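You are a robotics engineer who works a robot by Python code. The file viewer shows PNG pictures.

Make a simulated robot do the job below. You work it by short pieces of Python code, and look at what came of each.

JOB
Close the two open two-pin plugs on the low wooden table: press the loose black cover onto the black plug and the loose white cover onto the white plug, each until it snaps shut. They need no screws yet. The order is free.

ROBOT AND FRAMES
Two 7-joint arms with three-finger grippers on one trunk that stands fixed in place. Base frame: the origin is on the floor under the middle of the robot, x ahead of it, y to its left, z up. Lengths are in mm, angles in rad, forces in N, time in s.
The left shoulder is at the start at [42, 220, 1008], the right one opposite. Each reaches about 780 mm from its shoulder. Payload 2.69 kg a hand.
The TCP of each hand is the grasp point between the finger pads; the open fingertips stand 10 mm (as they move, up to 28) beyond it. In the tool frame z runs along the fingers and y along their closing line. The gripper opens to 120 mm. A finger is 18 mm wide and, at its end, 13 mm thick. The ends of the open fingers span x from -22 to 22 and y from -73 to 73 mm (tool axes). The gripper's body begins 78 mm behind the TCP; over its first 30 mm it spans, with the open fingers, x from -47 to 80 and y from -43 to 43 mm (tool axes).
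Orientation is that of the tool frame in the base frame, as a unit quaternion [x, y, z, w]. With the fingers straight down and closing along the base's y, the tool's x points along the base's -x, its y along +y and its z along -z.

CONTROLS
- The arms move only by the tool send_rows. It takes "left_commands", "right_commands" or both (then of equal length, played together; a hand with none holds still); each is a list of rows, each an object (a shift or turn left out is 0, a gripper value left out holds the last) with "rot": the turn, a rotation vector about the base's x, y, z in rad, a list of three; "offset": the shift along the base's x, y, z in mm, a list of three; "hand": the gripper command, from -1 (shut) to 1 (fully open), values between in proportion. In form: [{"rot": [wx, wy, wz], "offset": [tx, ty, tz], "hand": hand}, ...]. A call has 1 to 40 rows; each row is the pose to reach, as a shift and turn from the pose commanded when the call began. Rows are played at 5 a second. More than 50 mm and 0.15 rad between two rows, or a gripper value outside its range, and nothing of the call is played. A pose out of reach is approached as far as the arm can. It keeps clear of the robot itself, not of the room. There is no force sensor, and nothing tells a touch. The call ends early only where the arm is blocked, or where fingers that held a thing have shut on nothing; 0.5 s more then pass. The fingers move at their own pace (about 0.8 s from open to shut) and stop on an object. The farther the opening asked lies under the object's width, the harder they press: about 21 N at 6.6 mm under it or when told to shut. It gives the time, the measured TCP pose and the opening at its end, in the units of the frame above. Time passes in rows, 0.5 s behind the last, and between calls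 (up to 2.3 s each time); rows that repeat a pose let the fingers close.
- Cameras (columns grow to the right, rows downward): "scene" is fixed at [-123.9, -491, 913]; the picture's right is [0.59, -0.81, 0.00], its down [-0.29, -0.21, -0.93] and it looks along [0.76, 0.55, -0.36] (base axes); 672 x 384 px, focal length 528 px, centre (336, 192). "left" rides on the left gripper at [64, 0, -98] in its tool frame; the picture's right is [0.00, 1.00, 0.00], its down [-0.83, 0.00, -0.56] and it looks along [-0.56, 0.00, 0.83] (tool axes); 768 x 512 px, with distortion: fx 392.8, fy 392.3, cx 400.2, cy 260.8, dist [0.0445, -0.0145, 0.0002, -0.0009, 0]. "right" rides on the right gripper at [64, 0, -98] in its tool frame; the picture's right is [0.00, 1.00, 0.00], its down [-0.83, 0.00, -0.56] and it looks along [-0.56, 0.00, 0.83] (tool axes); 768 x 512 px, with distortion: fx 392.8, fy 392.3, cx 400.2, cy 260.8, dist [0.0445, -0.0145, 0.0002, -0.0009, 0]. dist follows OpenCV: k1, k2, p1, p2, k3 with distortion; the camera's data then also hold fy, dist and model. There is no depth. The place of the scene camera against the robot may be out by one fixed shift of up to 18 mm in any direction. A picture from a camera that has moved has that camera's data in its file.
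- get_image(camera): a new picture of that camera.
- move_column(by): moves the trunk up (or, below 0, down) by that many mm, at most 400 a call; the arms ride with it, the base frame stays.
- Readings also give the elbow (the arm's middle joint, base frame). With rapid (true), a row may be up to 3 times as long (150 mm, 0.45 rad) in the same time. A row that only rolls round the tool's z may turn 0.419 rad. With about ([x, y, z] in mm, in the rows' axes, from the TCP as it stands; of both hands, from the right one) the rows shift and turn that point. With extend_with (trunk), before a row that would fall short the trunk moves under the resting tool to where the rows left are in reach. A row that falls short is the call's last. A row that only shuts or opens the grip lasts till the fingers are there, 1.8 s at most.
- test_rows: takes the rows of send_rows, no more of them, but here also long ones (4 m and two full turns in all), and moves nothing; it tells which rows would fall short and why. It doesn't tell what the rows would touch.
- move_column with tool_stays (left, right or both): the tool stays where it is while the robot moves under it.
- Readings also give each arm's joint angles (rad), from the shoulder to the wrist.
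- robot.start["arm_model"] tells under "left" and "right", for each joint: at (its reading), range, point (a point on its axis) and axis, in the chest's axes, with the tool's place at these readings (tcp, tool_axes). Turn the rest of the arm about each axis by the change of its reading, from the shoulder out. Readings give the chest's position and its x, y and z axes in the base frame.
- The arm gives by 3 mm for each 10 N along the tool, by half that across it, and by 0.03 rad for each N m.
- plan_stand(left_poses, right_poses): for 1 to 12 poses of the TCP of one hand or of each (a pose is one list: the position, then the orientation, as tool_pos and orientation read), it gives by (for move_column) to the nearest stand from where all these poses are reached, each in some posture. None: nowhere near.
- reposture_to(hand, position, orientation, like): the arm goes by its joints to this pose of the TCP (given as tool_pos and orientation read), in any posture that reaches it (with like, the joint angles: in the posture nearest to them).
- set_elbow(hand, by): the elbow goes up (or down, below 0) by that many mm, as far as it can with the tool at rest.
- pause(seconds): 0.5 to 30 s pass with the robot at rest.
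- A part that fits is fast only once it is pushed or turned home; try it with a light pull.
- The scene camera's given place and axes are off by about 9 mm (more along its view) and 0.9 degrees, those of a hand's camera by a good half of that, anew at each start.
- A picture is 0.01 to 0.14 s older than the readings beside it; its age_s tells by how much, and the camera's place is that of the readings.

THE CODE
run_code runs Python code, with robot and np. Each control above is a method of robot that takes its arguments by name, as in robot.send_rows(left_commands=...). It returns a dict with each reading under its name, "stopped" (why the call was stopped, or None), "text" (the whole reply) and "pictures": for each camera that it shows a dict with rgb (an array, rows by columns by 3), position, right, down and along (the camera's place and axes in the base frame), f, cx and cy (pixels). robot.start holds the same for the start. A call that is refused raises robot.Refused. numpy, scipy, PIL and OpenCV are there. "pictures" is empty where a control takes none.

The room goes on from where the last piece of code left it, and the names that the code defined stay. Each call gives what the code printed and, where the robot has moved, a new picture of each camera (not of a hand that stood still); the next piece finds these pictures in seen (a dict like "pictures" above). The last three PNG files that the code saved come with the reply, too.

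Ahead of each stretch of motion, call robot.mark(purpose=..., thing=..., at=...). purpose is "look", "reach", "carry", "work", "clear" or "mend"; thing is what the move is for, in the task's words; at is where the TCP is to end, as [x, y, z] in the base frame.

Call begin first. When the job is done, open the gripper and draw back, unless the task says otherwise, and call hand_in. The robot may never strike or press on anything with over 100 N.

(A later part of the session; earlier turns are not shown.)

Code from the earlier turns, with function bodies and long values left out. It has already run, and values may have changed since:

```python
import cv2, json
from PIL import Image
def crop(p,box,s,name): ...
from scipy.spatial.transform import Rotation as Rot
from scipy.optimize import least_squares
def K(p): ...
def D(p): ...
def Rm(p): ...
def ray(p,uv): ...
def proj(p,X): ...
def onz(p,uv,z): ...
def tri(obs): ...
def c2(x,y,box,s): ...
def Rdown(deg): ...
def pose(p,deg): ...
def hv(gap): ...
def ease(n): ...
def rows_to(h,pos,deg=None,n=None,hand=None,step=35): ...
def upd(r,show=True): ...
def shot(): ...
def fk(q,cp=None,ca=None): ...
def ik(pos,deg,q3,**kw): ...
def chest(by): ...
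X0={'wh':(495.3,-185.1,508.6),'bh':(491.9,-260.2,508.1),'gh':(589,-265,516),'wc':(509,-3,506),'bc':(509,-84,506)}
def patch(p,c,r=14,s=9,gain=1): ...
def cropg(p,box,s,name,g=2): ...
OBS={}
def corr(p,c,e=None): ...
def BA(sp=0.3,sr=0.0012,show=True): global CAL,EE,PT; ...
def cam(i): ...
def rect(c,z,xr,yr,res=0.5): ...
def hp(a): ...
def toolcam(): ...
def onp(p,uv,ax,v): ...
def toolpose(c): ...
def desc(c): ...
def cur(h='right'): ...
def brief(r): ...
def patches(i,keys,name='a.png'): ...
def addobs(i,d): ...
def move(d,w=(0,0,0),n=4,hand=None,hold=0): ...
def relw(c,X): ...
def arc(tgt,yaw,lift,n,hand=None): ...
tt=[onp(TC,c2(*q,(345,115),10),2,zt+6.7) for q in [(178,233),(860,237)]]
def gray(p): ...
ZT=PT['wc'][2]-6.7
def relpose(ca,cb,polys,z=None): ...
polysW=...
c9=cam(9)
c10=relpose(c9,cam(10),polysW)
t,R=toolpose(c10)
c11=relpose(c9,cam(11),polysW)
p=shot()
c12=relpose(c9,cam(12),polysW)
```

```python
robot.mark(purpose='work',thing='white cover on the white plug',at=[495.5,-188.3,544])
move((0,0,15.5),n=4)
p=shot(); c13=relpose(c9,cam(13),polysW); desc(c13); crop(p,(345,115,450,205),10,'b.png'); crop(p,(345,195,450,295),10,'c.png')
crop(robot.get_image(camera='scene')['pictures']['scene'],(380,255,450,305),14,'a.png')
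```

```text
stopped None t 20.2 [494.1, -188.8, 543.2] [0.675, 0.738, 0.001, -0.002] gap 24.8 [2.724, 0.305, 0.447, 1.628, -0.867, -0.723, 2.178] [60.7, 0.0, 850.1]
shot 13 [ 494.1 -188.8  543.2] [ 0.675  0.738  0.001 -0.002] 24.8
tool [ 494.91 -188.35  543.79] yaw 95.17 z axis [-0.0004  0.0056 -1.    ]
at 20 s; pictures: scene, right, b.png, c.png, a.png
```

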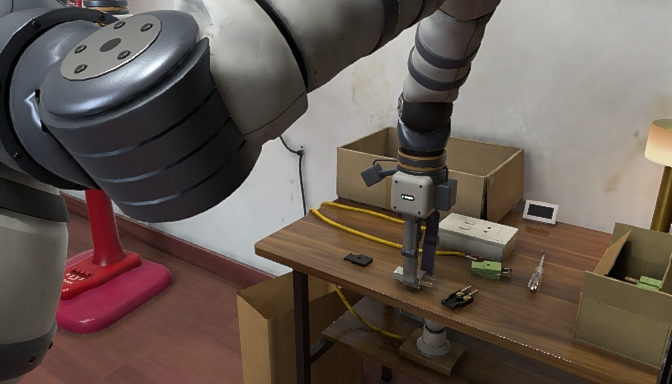

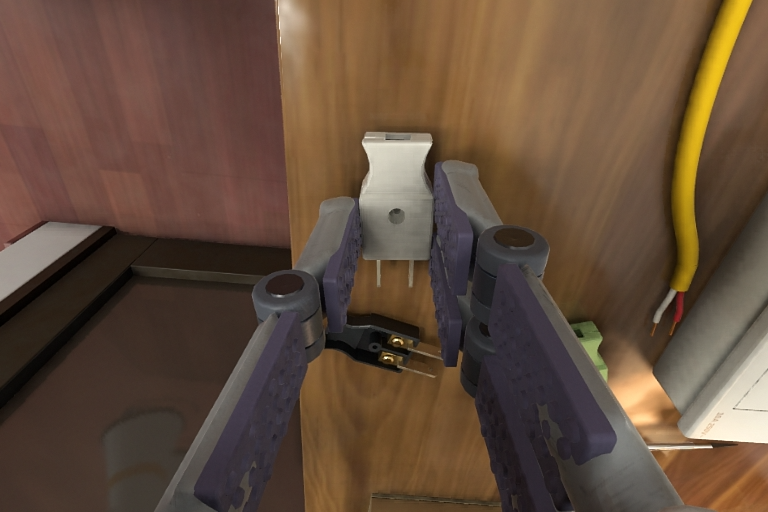

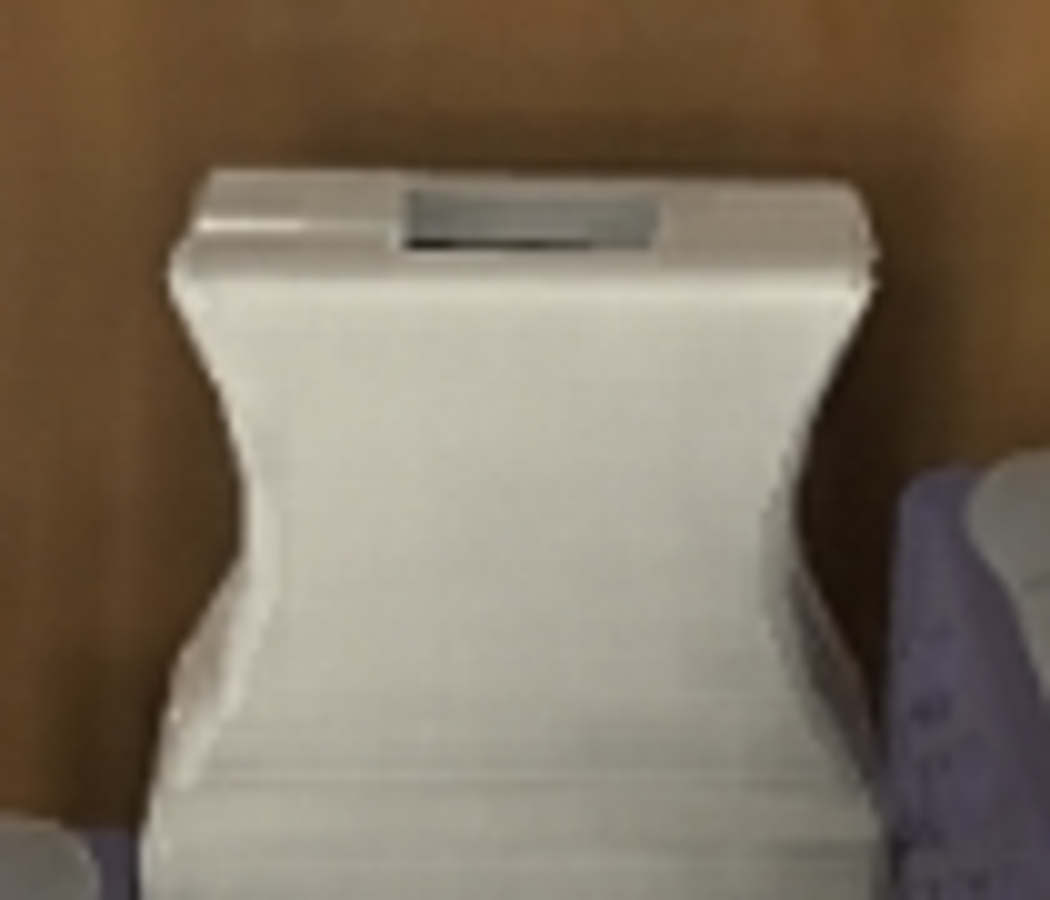

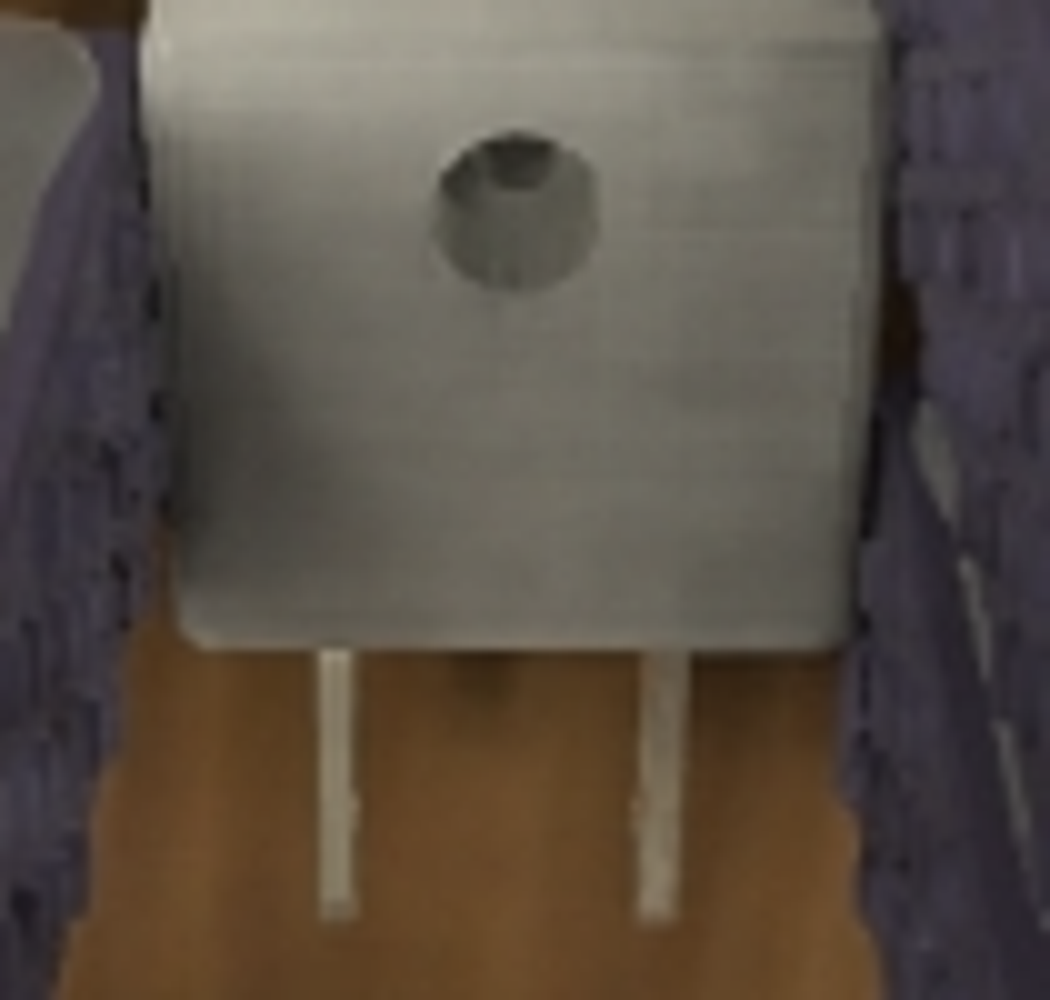

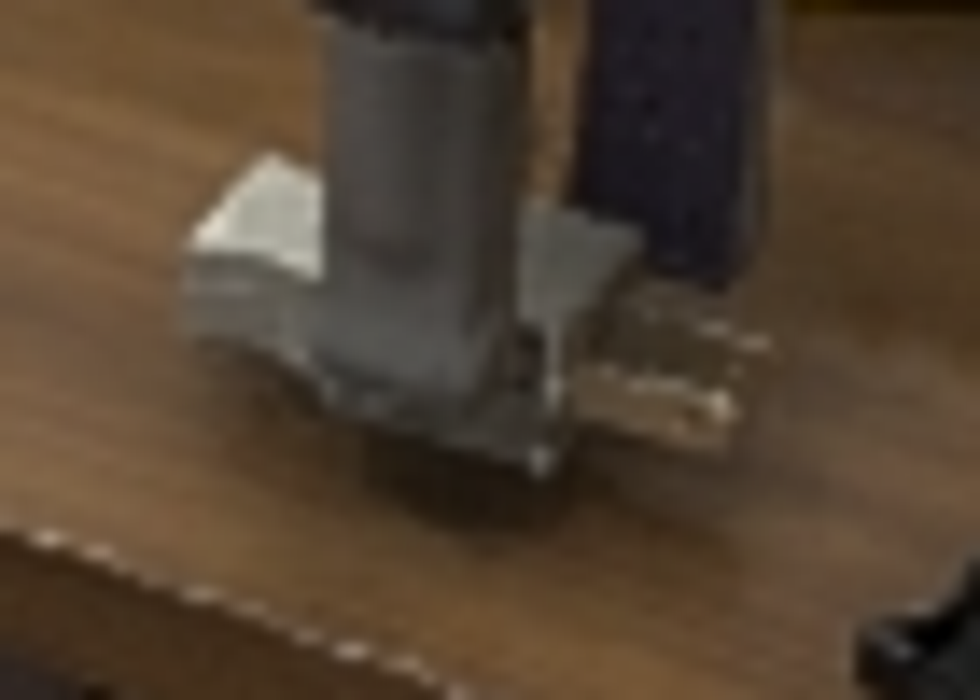

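```python
robot.mark(purpose='carry',thing='white plug',at=[495,-188.3,537.6])
move((0,0,-6.2),n=3)
robot.mark(purpose='clear',thing='white plug',at=[495,-188.3,537.6])
brief(robot.send_rows(right_commands=[{'hand':hv(38)}]))
p=shot(); c14=relpose(c9,cam(14),polysW); desc(c14); crop(p,(345,115,450,205),10,'b.png'); crop(p,(345,195,450,295),10,'c.png')
```

```text
stopped None t 21.0 [494.8, -187.1, 538.2] [0.675, 0.738, 0.002, -0.001] gap 24.8 [2.71, 0.298, 0.442, 1.621, -0.871, -0.71, 2.178] [60.6, 0.0, 850.2]
stopped None t 22.0 [495.0, -186.3, 537.4] [0.675, 0.738, 0.002, -0.001] gap 38.5 [2.709, 0.297, 0.442, 1.621, -0.871, -0.707, 2.18] [60.7, 0.0, 850.1]
shot 14 [ 495.  -186.3  537.4] [ 0.675  0.738  0.002 -0.001] 38.5
tool [ 495.17 -188.6   536.74] yaw 95.2 z axis [ 0.0013  0.0065 -1.    ]
at 22 s; pictures: scene, right, b.png, c.png
```

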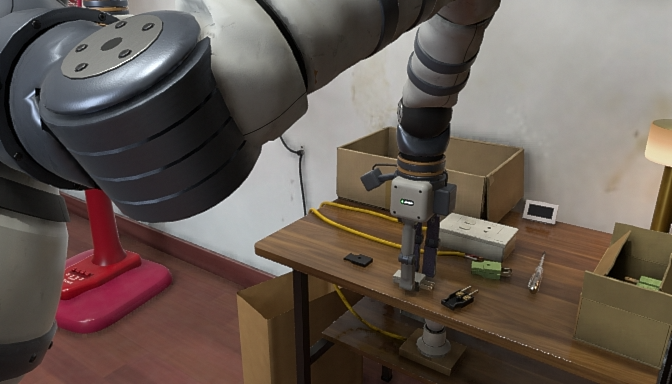

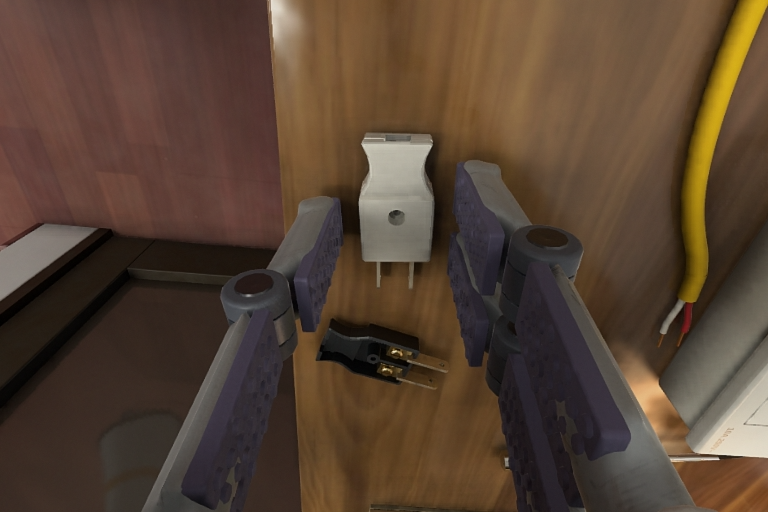

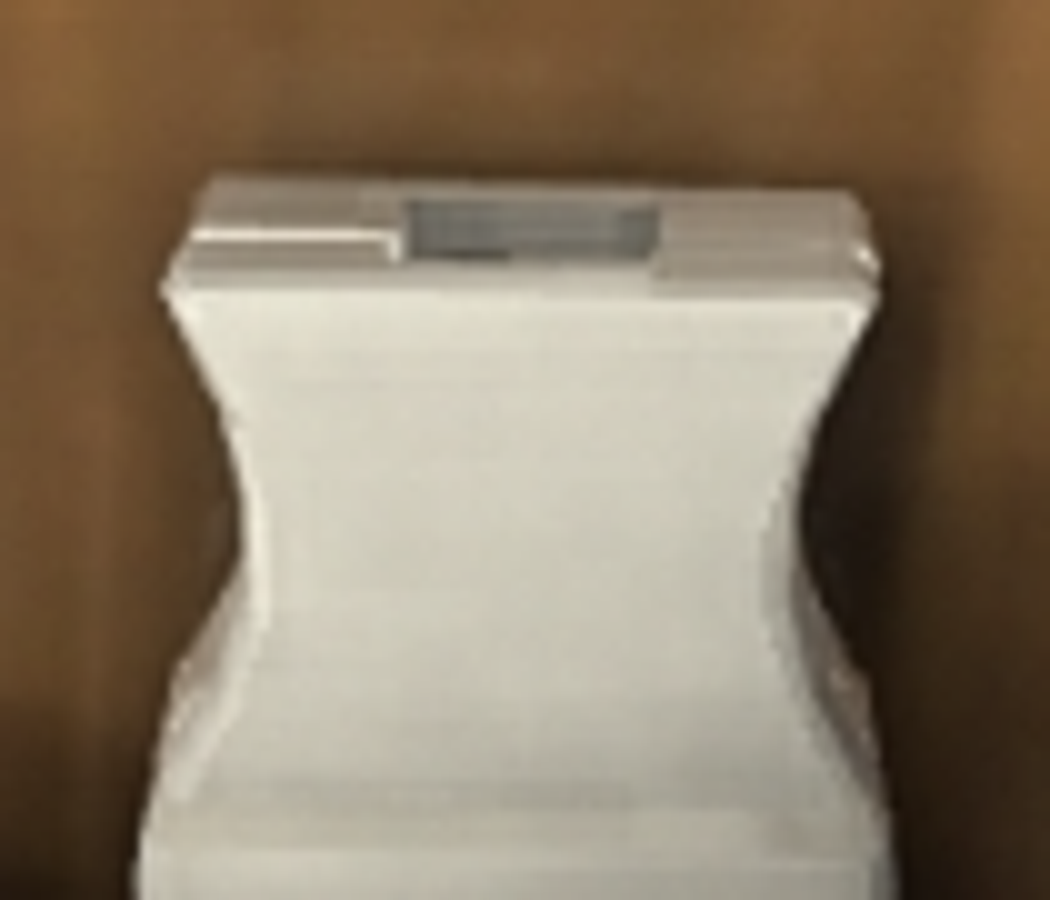

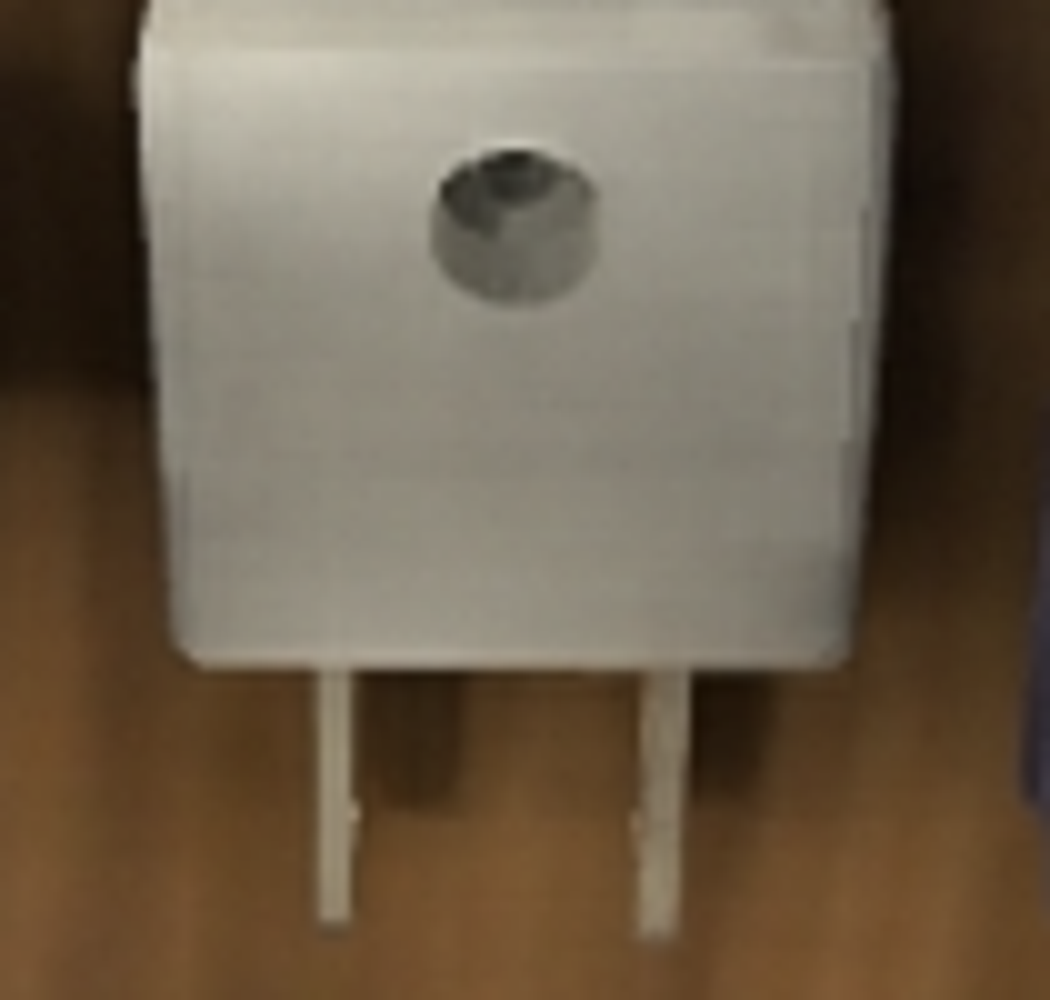

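```python
print(PT['bc'],PT['wc'])
g=toolpose(cam(7))[0]+PT['bc']-PT['wc']+[0.5,0,0]; g[2]=528.9; print(g)
def cur(h='right'):
    t,R=toolpose(CC); return t,Rot.from_matrix(R)
CC=c14
rr=arc(g+[0,0,14],90.2,48,10,hand=hv(36)); print(np.round([r['offset'] for r in rr],1))
for r_ in rr[:4]: r_.pop('hand')
tx=robot.test_rows(right_commands=rr)['text']; print(tx)
if 'every row' in tx:
    robot.mark(purpose='reach',thing='loose black cover',at=(g+[0,0,14]).tolist())
    brief(robot.send_rows(right_commands=rr)); p=shot(); desc(cam(15)); patches(15,['bc','bh','gh'])
    cropg(p,(320,110,480,280),6,'b.png')
```

```text
[509.1091316  -85.04099044 508.28663279] [508.87498967  -4.76404148 507.67428031]
[510.26256251 -88.06070578 528.9       ]
[[  0.2   1.2   8.6]
 [  0.9   6.3  18.6]
 [  2.5  16.6  27.7]
 [  4.8  32.   34.1]
 [  7.5  50.3  36.8]
 [ 10.3  68.6  35.3]
 [ 12.6  83.9  30.1]
 [ 14.2  94.3  22.3]
 [ 14.9  99.4  13.7]
 [ 15.1 100.5   6.2]]
every row is in reach
stopped None t 24.5 [509.0, -85.3, 542.9] [0.705, 0.709, -0.002, 0.001] gap 35.5 [2.642, 0.056, 0.56, 1.435, -0.775, -0.806, 2.37] [60.9, -1.0, 848.8]
shot 15 [509.  -85.3 542.9] [ 0.705  0.709 -0.002  0.001] 35.5
tool [509.57 -86.52 544.12] yaw 90.28 z axis [-0.002  -0.0039 -1.    ]
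bc pred [130.6 126.9]
bh pred [383.3 131. ]
gh pred [632.2 132.4]
at 24 s; pictures: scene, right, a.png, b.png
```

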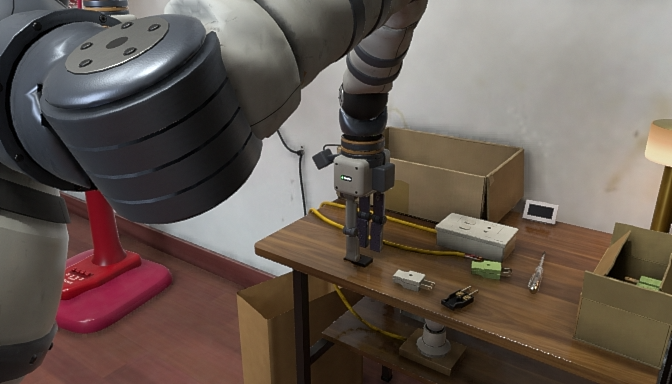

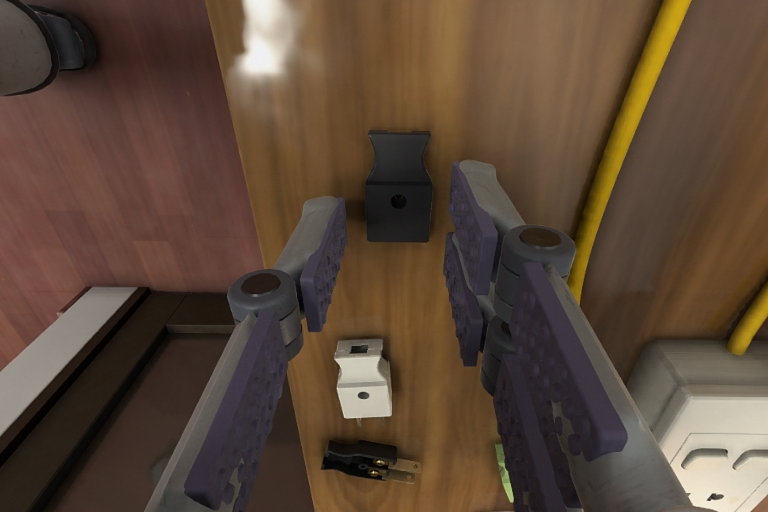

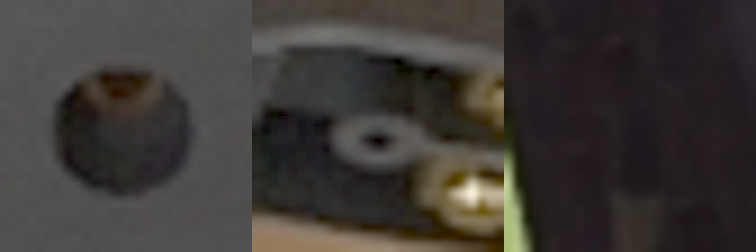

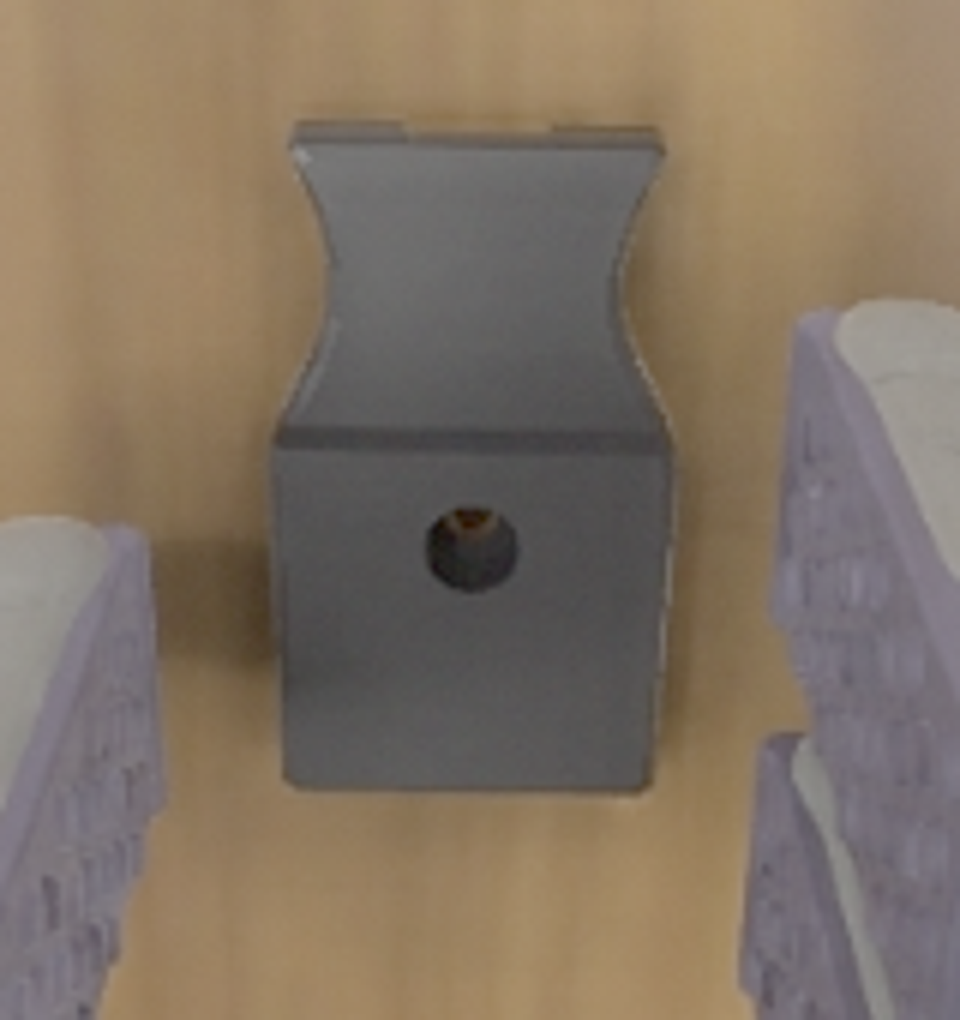

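```python
addobs(15,{'bc':(123,129.5),'bh':(377,140)})
BA(0.5,0.0025,False); TC=toolcam(); CC=cam(15); desc(CC); desc(cam(7))
g=toolpose(cam(7))[0]+PT['bc']-PT['wc']+[0.5,0,0]; g[2]=toolpose(cam(7))[0][2]+0.7; print(g)
t,R=cur(); w=(Rdown(90.0)*R.inv()).as_rotvec()*0.5
robot.mark(purpose='reach',thing='loose black cover',at=g.tolist())
move(g-t,w,n=4)
p=shot(); desc(cam(16))
brief(robot.send_rows(right_commands=[{'hand':-1}]))
p=shot(); desc(cam(17)); patches(17,['bc','bh']); cropg(p,(320,130,480,280),7,'b.png')
```

```text
tool [509.71 -86.59 543.91] yaw 90.31 z axis [-0.0014 -0.0026 -1.    ]
tool [509.39  -7.87 528.49] yaw 89.89 z axis [ 0.0019 -0.0021 -1.    ]
[510.12247821 -88.10365418 529.18990592]
stopped None t 25.8 [509.5, -89.5, 528.9] [0.708, 0.706, -0.001, 0.001] gap 35.5 [2.613, 0.047, 0.541, 1.421, -0.777, -0.778, 2.375] [60.9, -1.0, 848.8]
shot 16 [509.5 -89.5 528.9] [ 0.708  0.706 -0.001  0.001] 35.5
tool [510.48 -88.55 528.63] yaw 89.81 z axis [-0.0006 -0.0033 -1.    ]
stopped None t 26.7 [509.9, -89.5, 528.9] [0.708, 0.706, -0.001, 0.001] gap 24.6 [2.611, 0.047, 0.541, 1.419, -0.777, -0.78, 2.374] [60.9, -1.0, 848.8]
shot 17 [509.9 -89.5 528.9] [ 0.708  0.706 -0.001  0.001] 24.6
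tool [510.91 -88.55 528.63] yaw 89.81 z axis [-0.0003 -0.0033 -1.    ]
bc pred [132.6 129.2]
bh pred [377.8 130.3]
at 27 s; pictures: scene, right, a.png, b.png
```

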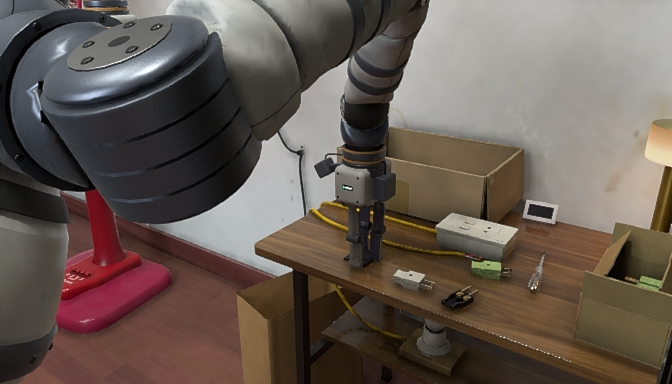

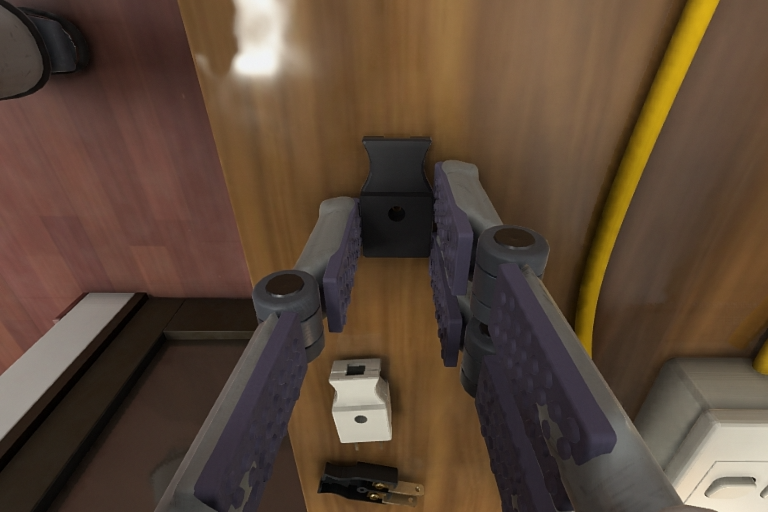

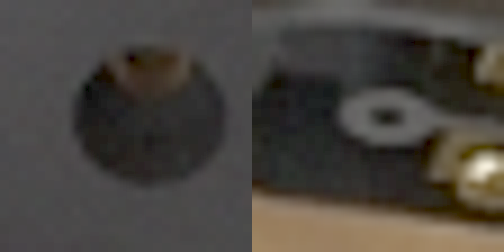

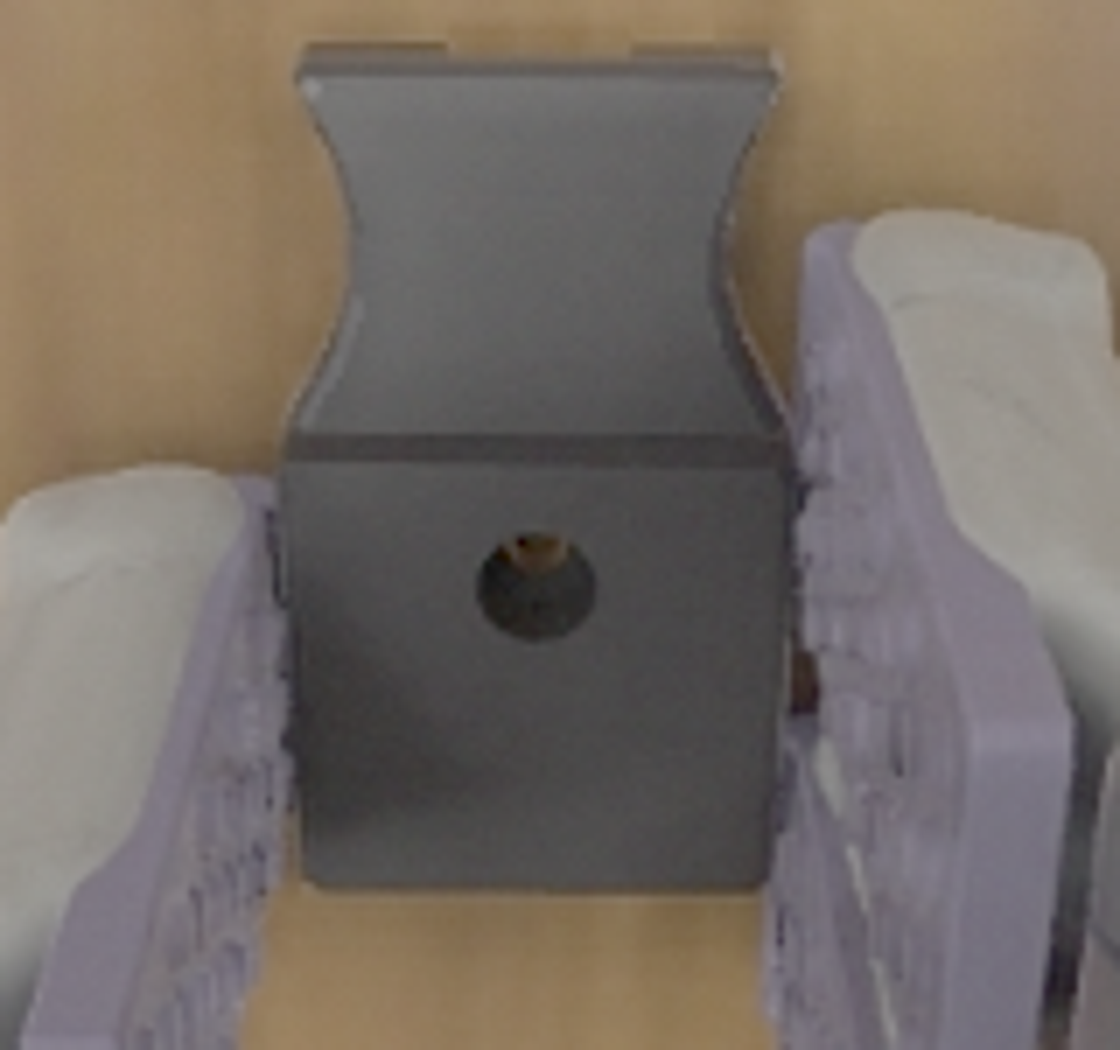

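```python
addobs(17,{'bh':(387,117)})
BA(0.5,0.0025,False); TC=toolcam()
polysB=[[(300,15),(640,15),(600,140),(575,215),(520,195),(490,145),(450,100),(345,100),(340,180),(260,240),(235,110),(300,100)],[(400,300),(425,300),(460,400),(480,480),(430,470),(400,440)]]
ZT=PT['wc'][2]-6.7
c17=relpose(cam(15),cam(17),polysB); desc(c17); desc(cam(17)); CC=c17
t17=toolpose(c17)[0]; ztb=t17[2]-(ZT+6.7); print('top depth',ztb)
hb=onp(TC,c2(537,585,(320,130),7),2,ztb); tb=[onp(TC,c2(*q,(320,130),7),2,ztb+6.7) for q in [(301,42),(777,46)]]; fb=[onp(TC,c2(*q,(320,130),7),2,ztb) for q in [(300,889),(772,891)]]
print(hb,tb,fb); ax=np.mean(tb,0)-np.mean(fb,0); ycb=np.degrees(np.arctan2(ax[1],ax[0])); print('cover yaw in tool',ycb)
zr=PT['bh'][2]
bp=np.array([onz(cam(2),c2(*q,(380,205),8),zr) for q in [(373,733),(704,634),(172,238),(481,128)]]); print(bp)
ax=bp[2:].mean(0)-bp[:2].mean(0); print(np.degrees(np.arctan2(ax[1],ax[0])))
pn=np.array([onz(cam(2),c2(*q,(380,205),8),zr+3) for q in [(435,685),(529,897),(607,633),(698,846)]]); print(pn)
for a in (pn[0]-pn[1],pn[2]-pn[3],bp[2:].mean(0)-pn[[1,3]].mean(0)): print(np.degrees(np.arctan2(a[1],a[0])))
def rect2(c,o,yaw,z,res=0.08,xr=(-40,30),yr=(-18,18)):
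    a=np.radians(yaw); XX,YY=np.meshgrid(np.arange(*xr,res),np.arange(*yr,res))
    Wd=np.c_[(o[0]+XX*np.cos(a)-YY*np.sin(a)).ravel(),(o[1]+XX*np.sin(a)+YY*np.cos(a)).ravel(),np.full(XX.size,z)]
    uv=proj(c,Wd).astype(np.float32).reshape(*XX.shape,2)
    im=cv2.remap((255*(c['rgb']/255.)**.5).astype(np.uint8),uv[...,0],uv[...,1],cv2.INTER_CUBIC)
    for y in (-12.3,0,12.3): im[int((y-yr[0])/res),::3]=(0,255,0)
    for x in (-17.9,0,24): im[::3,int((x-xr[0])/res)]=(0,255,0)
    return im
Image.fromarray(np.vstack([rect2(c,PT['bh'],163.5,zr) for c in (cam(2),c14)])).save('a.png')
```

```text
tool [510.51 -88.85 529.46] yaw 89.86 z axis [-0.0032 -0.0008 -1.    ]
tool [510.51 -88.88 528.96] yaw 89.76 z axis [-0.0008 -0.0047 -1.    ]
top depth 21.703447780322563
[ 3.65872616 -1.03473299 21.70344778] [array([ 27.65320707, -12.05503092,  28.40344778]), array([27.79018065,  9.69885329, 28.40344778])] [array([-14.15457735, -13.27335243,  21.70344778]), array([-13.92286839,  11.37972575,  21.70344778])]
cover yaw in tool -0.317309410396075
[[ 503.65912842 -276.80902881  511.03965285]
 [ 510.69669572 -253.34170013  511.03965285]
 [ 464.50500701 -263.57566499  511.03965285]
 [ 470.47339703 -242.94768451  511.03965285]]
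163.42390536831354
[[ 501.36817079 -269.64920784  514.03965285]
 [ 520.10738118 -275.19660787  514.03965285]
 [ 504.94772567 -257.67653937  514.03965285]
 [ 523.49507011 -262.91603714  514.03965285]]
163.50957711049827
164.2253774622854
163.7848773757899
at 27 s; pictures: a.png
```

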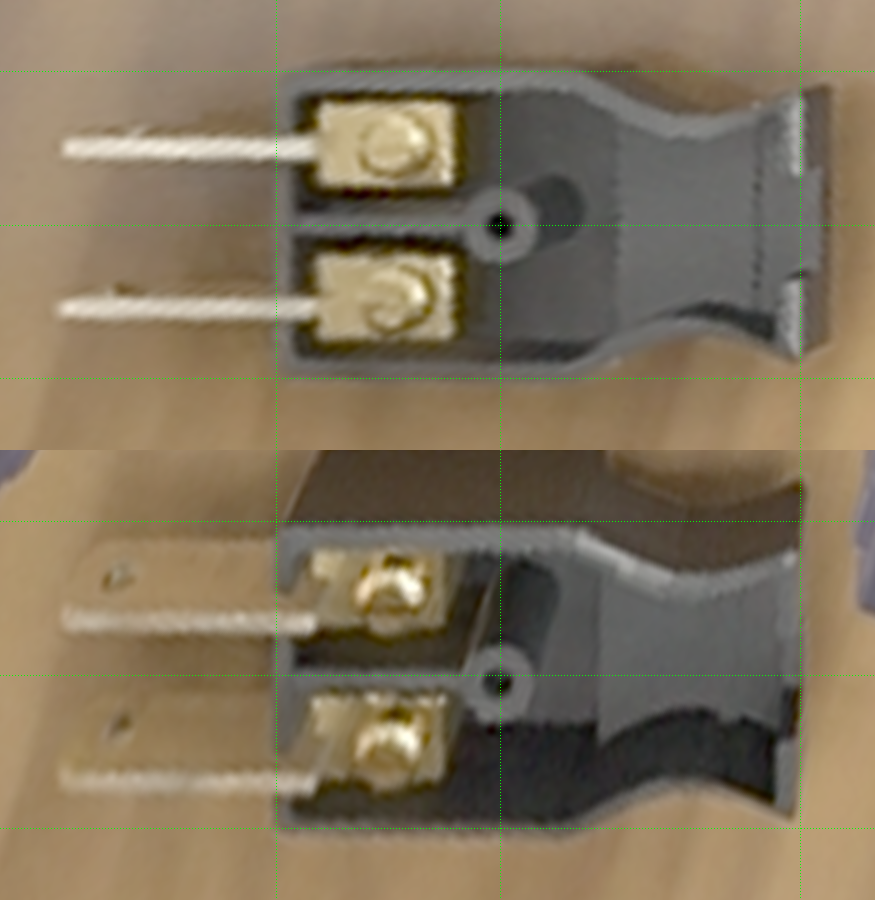

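```python
yaw=163.2; seat=PT['bh']+[0,0,6.7]-Rdown(yaw).apply(hb); print(seat)
rr=arc(seat+[0,0,18],yaw,58,20)
t,R=cur(); w=(Rdown(yaw)*R.inv()).as_rotvec()
rr=arc(seat+[0,0,18],yaw,58,15)
us=np.r_[0,ease(14)]
for r_,u in zip(rr,us): r_['rot']=(w*u).tolist()
print(np.round([r['offset']+[r['rot'][2]] for r in rr],2))
tx=robot.test_rows(right_commands=rr)['text']; print(tx)
if 'every row' in tx:
    robot.mark(purpose='carry',thing='loose black cover',at=(seat+[0,0,18]).tolist())
    brief(robot.send_rows(right_commands=rr)); p=shot(); desc(cam(18))
    cropg(p,(345,105,450,195),10,'b.png'); cropg(p,(345,235,450,295),10,'c.png'); patches(18,['gh'])
```

```text
[ 494.15012471 -260.10534686  539.44310064]
[[  -0.08   -0.79    6.64    0.  ]
 [  -0.38   -3.99   14.41    0.06]
 [  -1.02  -10.67   22.53    0.13]
 [  -2.04  -21.4    30.26    0.21]
 [  -3.46  -36.2    37.01    0.31]
 [  -5.2   -54.43   42.31    0.42]
 [  -7.16  -74.96   45.89    0.53]
 [  -9.2   -96.3    47.64    0.64]
 [ -11.16 -116.83   47.62    0.75]
 [ -12.9  -135.06   46.03    0.86]
 [ -14.32 -149.86   43.19    0.97]
 [ -15.34 -160.59   39.49    1.07]
 [ -15.98 -167.27   35.41    1.15]
 [ -16.29 -170.47   31.42    1.23]
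 [ -16.36 -171.26   27.98    1.28]]
every row is in reach
stopped None t 30.1 [494.7, -258.5, 557.7] [0.147, 0.989, -0.002, 0.002] gap 24.6 [2.707, 0.609, 0.576, 1.642, -1.122, -0.906, 0.965] [61.9, 0.2, 849.1]
shot 18 [ 494.7 -258.5  557.7] [ 0.147  0.989 -0.002  0.002] 24.6
tool [ 493.6  -260.2   556.66] yaw 162.93 z axis [ 0.0018 -0.0053 -1.    ]
gh pred [129.1 132.6]
at 30 s; pictures: scene, right, b.png, c.png, a.png
```

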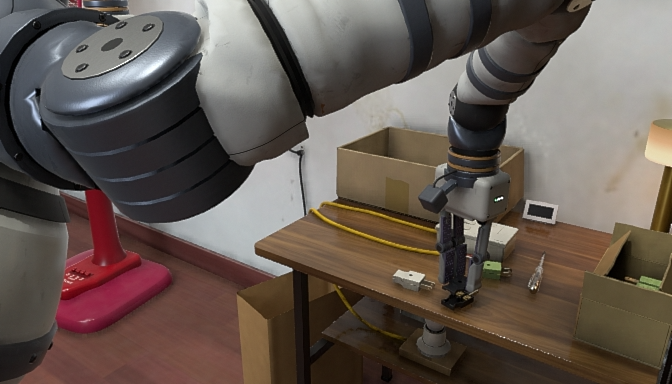

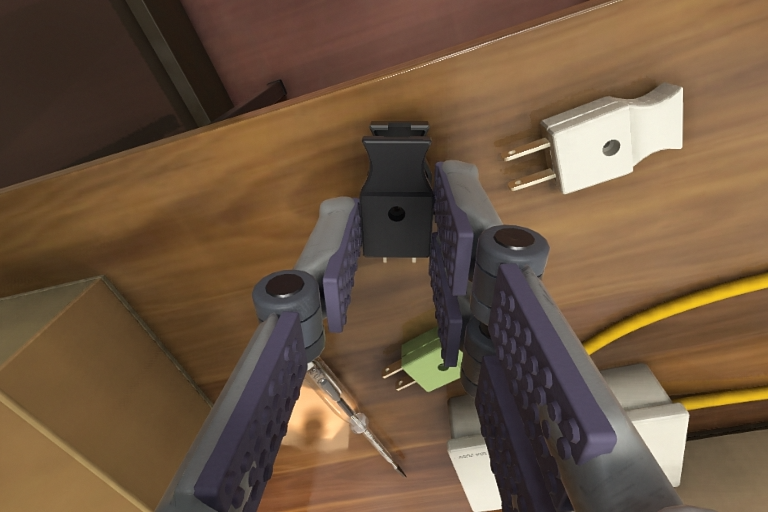

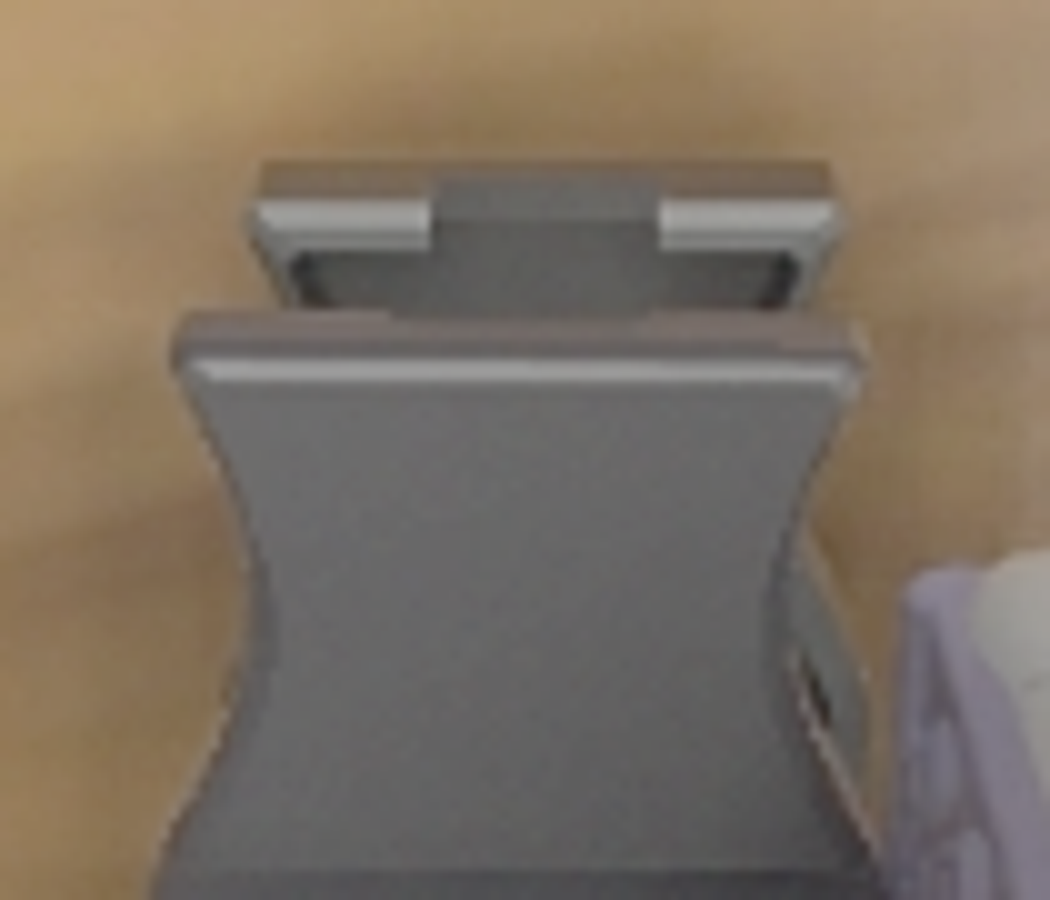

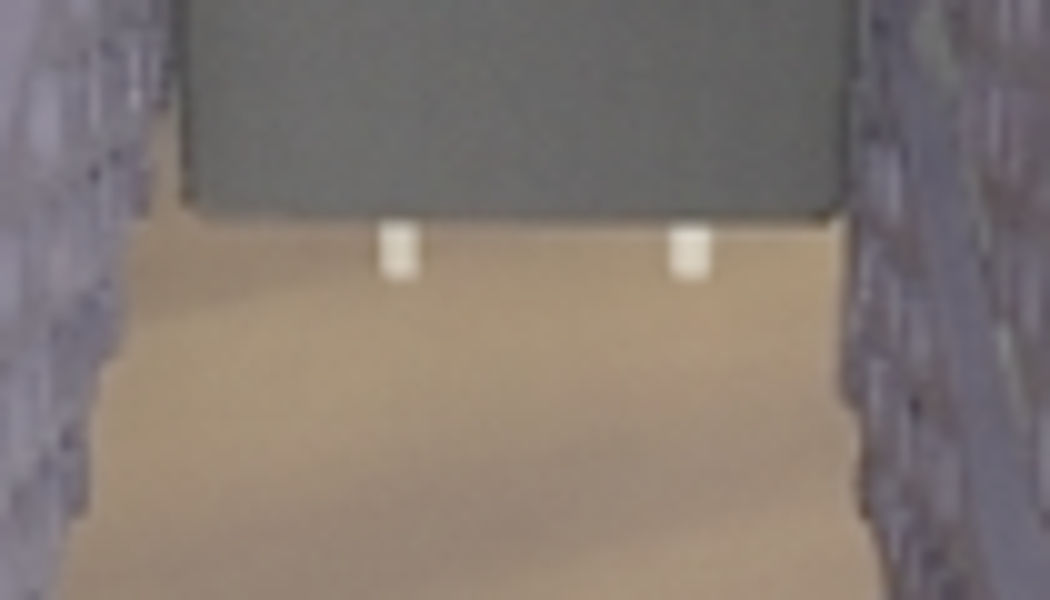

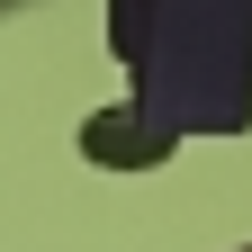

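```python
addobs(18,{'gh':(129,137)})
for k,X,a,b,bx in [('bt1',bp[2],(172,238),(246,200),(345,105)),('bt2',bp[3],(481,128),(846,201),(345,105)),('bp1',pn[1],(530,901),(400,281),(345,235)),('bp2',pn[3],(699,850),(690,281),(345,235))]:
    X0[k]=X; OBS[2,k]=np.array(c2(*a,(380,205),8)); OBS[18,k]=np.array(c2(*b,bx,10))
BA(0.5,0.0025,False); TC=toolcam(); CC=cam(18); desc(CC); print({k:v.round(2) for k,v in PT.items()})
ZT=PT['wc'][2]-6.7
c17=relpose(cam(15),cam(17),polysB); zb=toolpose(c17)[0][2]-ZT; print('bottom depth',zb)
def offs(c,tails,pins):
    tb=[onp(TC,c2(*q,(345,105),10),2,zb) for q in [(180,310),(855,315)]]; fb=[onp(TC,c2(*q,(345,235),10),2,zb-6.7) for q in [(180,217),(850,221)]]
    t,R=toolpose(c); ct=t+R@np.mean(tb,0); cf=t+R@np.mean(fb,0)
    pt=np.mean([onz(c,c2(*q,(345,105),10),PT['bh'][2]) for q in tails],0); pp=np.mean([onz(c,c2(*q,(345,235),10),PT['bh'][2]+2.5) for q in pins],0)
    a=ct-cf;b=pt-pp;a[2]=b[2]=0;a/=np.linalg.norm(a);b/=np.linalg.norm(b)
    dy=np.arctan2(np.cross(a,b)[2],a@b); d=(pt-27*b)-(ct-27*a)
    print('tail diff',(pt-ct).round(2),'at tcp',d.round(2),'yaw',np.degrees(dy).round(2)); return d,dy
d,dy=offs(CC,[(246,200),(846,201)],[(400,281),(690,281)])
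crop(p,(490,70,700,205),6,'a.png')
```

```text
tool [ 493.42 -260.1   556.91] yaw 162.85 z axis [ 0.0032 -0.0049 -1.    ]
{'bc': array([509.69, -84.65, 509.74]), 'bh': array([ 490.79, -259.7 ,  512.71]), 'bp1': array([ 519.67, -274.18,  517.75]), 'bp2': array([ 523.88, -262.46,  516.54]), 'bt1': array([ 463.71, -261.92,  516.44]), 'bt2': array([ 469.84, -241.91,  515.59]), 'gh': array([ 588.16, -264.63,  519.68]), 'wc': array([509.5 ,  -4.34, 509.13]), 'wh': array([ 494.05, -184.75,  512.46]), 'wt1': array([ 480.96, -161.99,  512.76]), 'wt2': array([ 502.91, -159.99,  512.17])}
bottom depth 27.028939988174045
tail diff [  1.18   0.44 -17.04] at tcp [  1.21   0.54 -17.04] yaw 0.2
at 30 s; pictures: a.png
```

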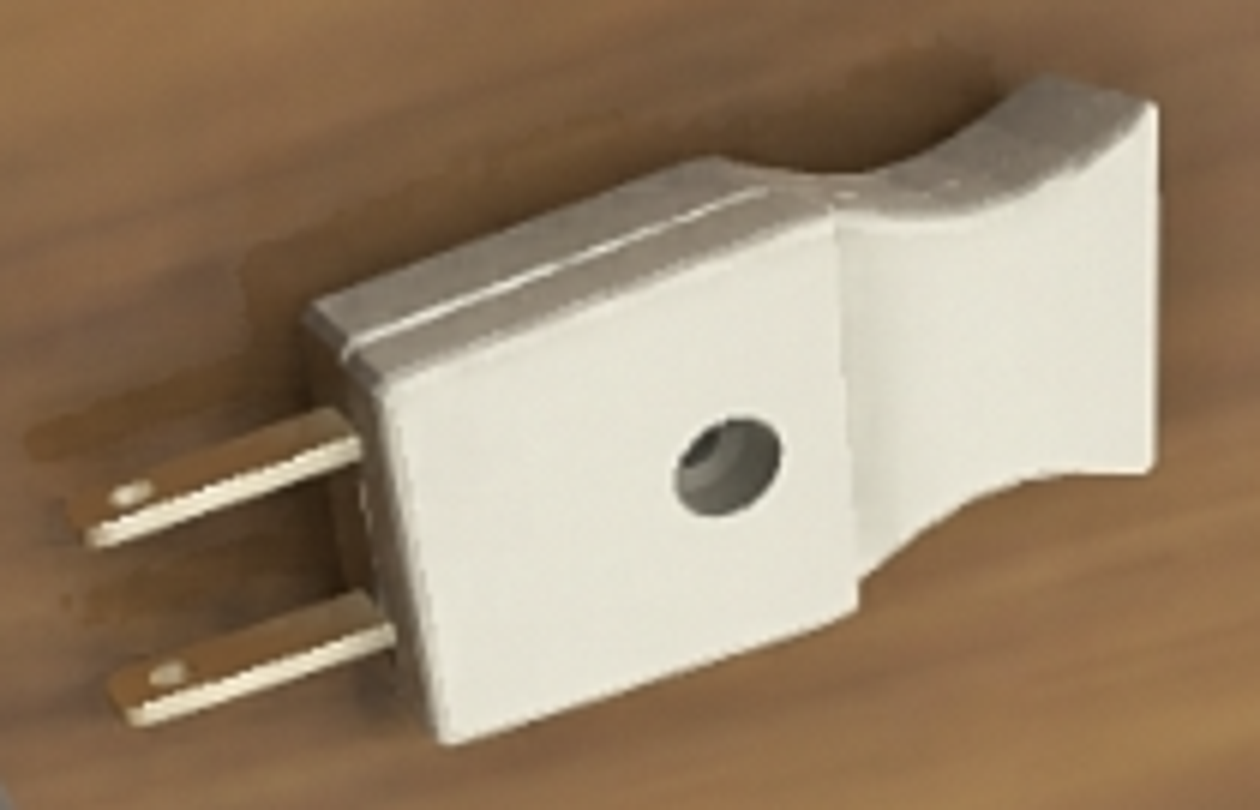

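```python
for k in ('bt1','bt2','bp1','bp2'):
    OBS.pop((2,k));OBS.pop((18,k))
c18=CC
robot.mark(purpose='carry',thing='loose black cover',at=[494.6,-259.5,543.4])
move((1.2,0.55,-13.5),(0.002,0.001,0.003),n=4)
p=shot()
polysK=[[(20,195),(340,110),(350,180),(300,210),(240,280),(220,370),(110,265),(20,285)],[(450,75),(760,10),(760,260),(600,320),(555,220),(490,150)]]
c19=relpose(c18,cam(19),polysK); desc(c19); desc(cam(19))
cropg(p,(345,105,450,195),10,'b.png'); cropg(p,(345,235,450,295),10,'c.png')
```

```text
stopped None t 31.2 [495.3, -259.1, 544.0] [0.143, 0.99, 0.001, 0.004] gap 24.6 [2.672, 0.599, 0.571, 1.628, -1.133, -0.871, 0.96] [61.9, 0.2, 849.1]
shot 19 [ 495.3 -259.1  544. ] [0.143 0.99  0.001 0.004] 24.6
tool [ 494.96 -259.34  542.39] yaw 163.24 z axis [ 0.0143 -0.0045 -0.9999]
tool [ 494.76 -257.43  543.48] yaw 163.49 z axis [ 0.0084  0.0028 -1.    ]
at 31 s; pictures: scene, right, b.png, c.png
```

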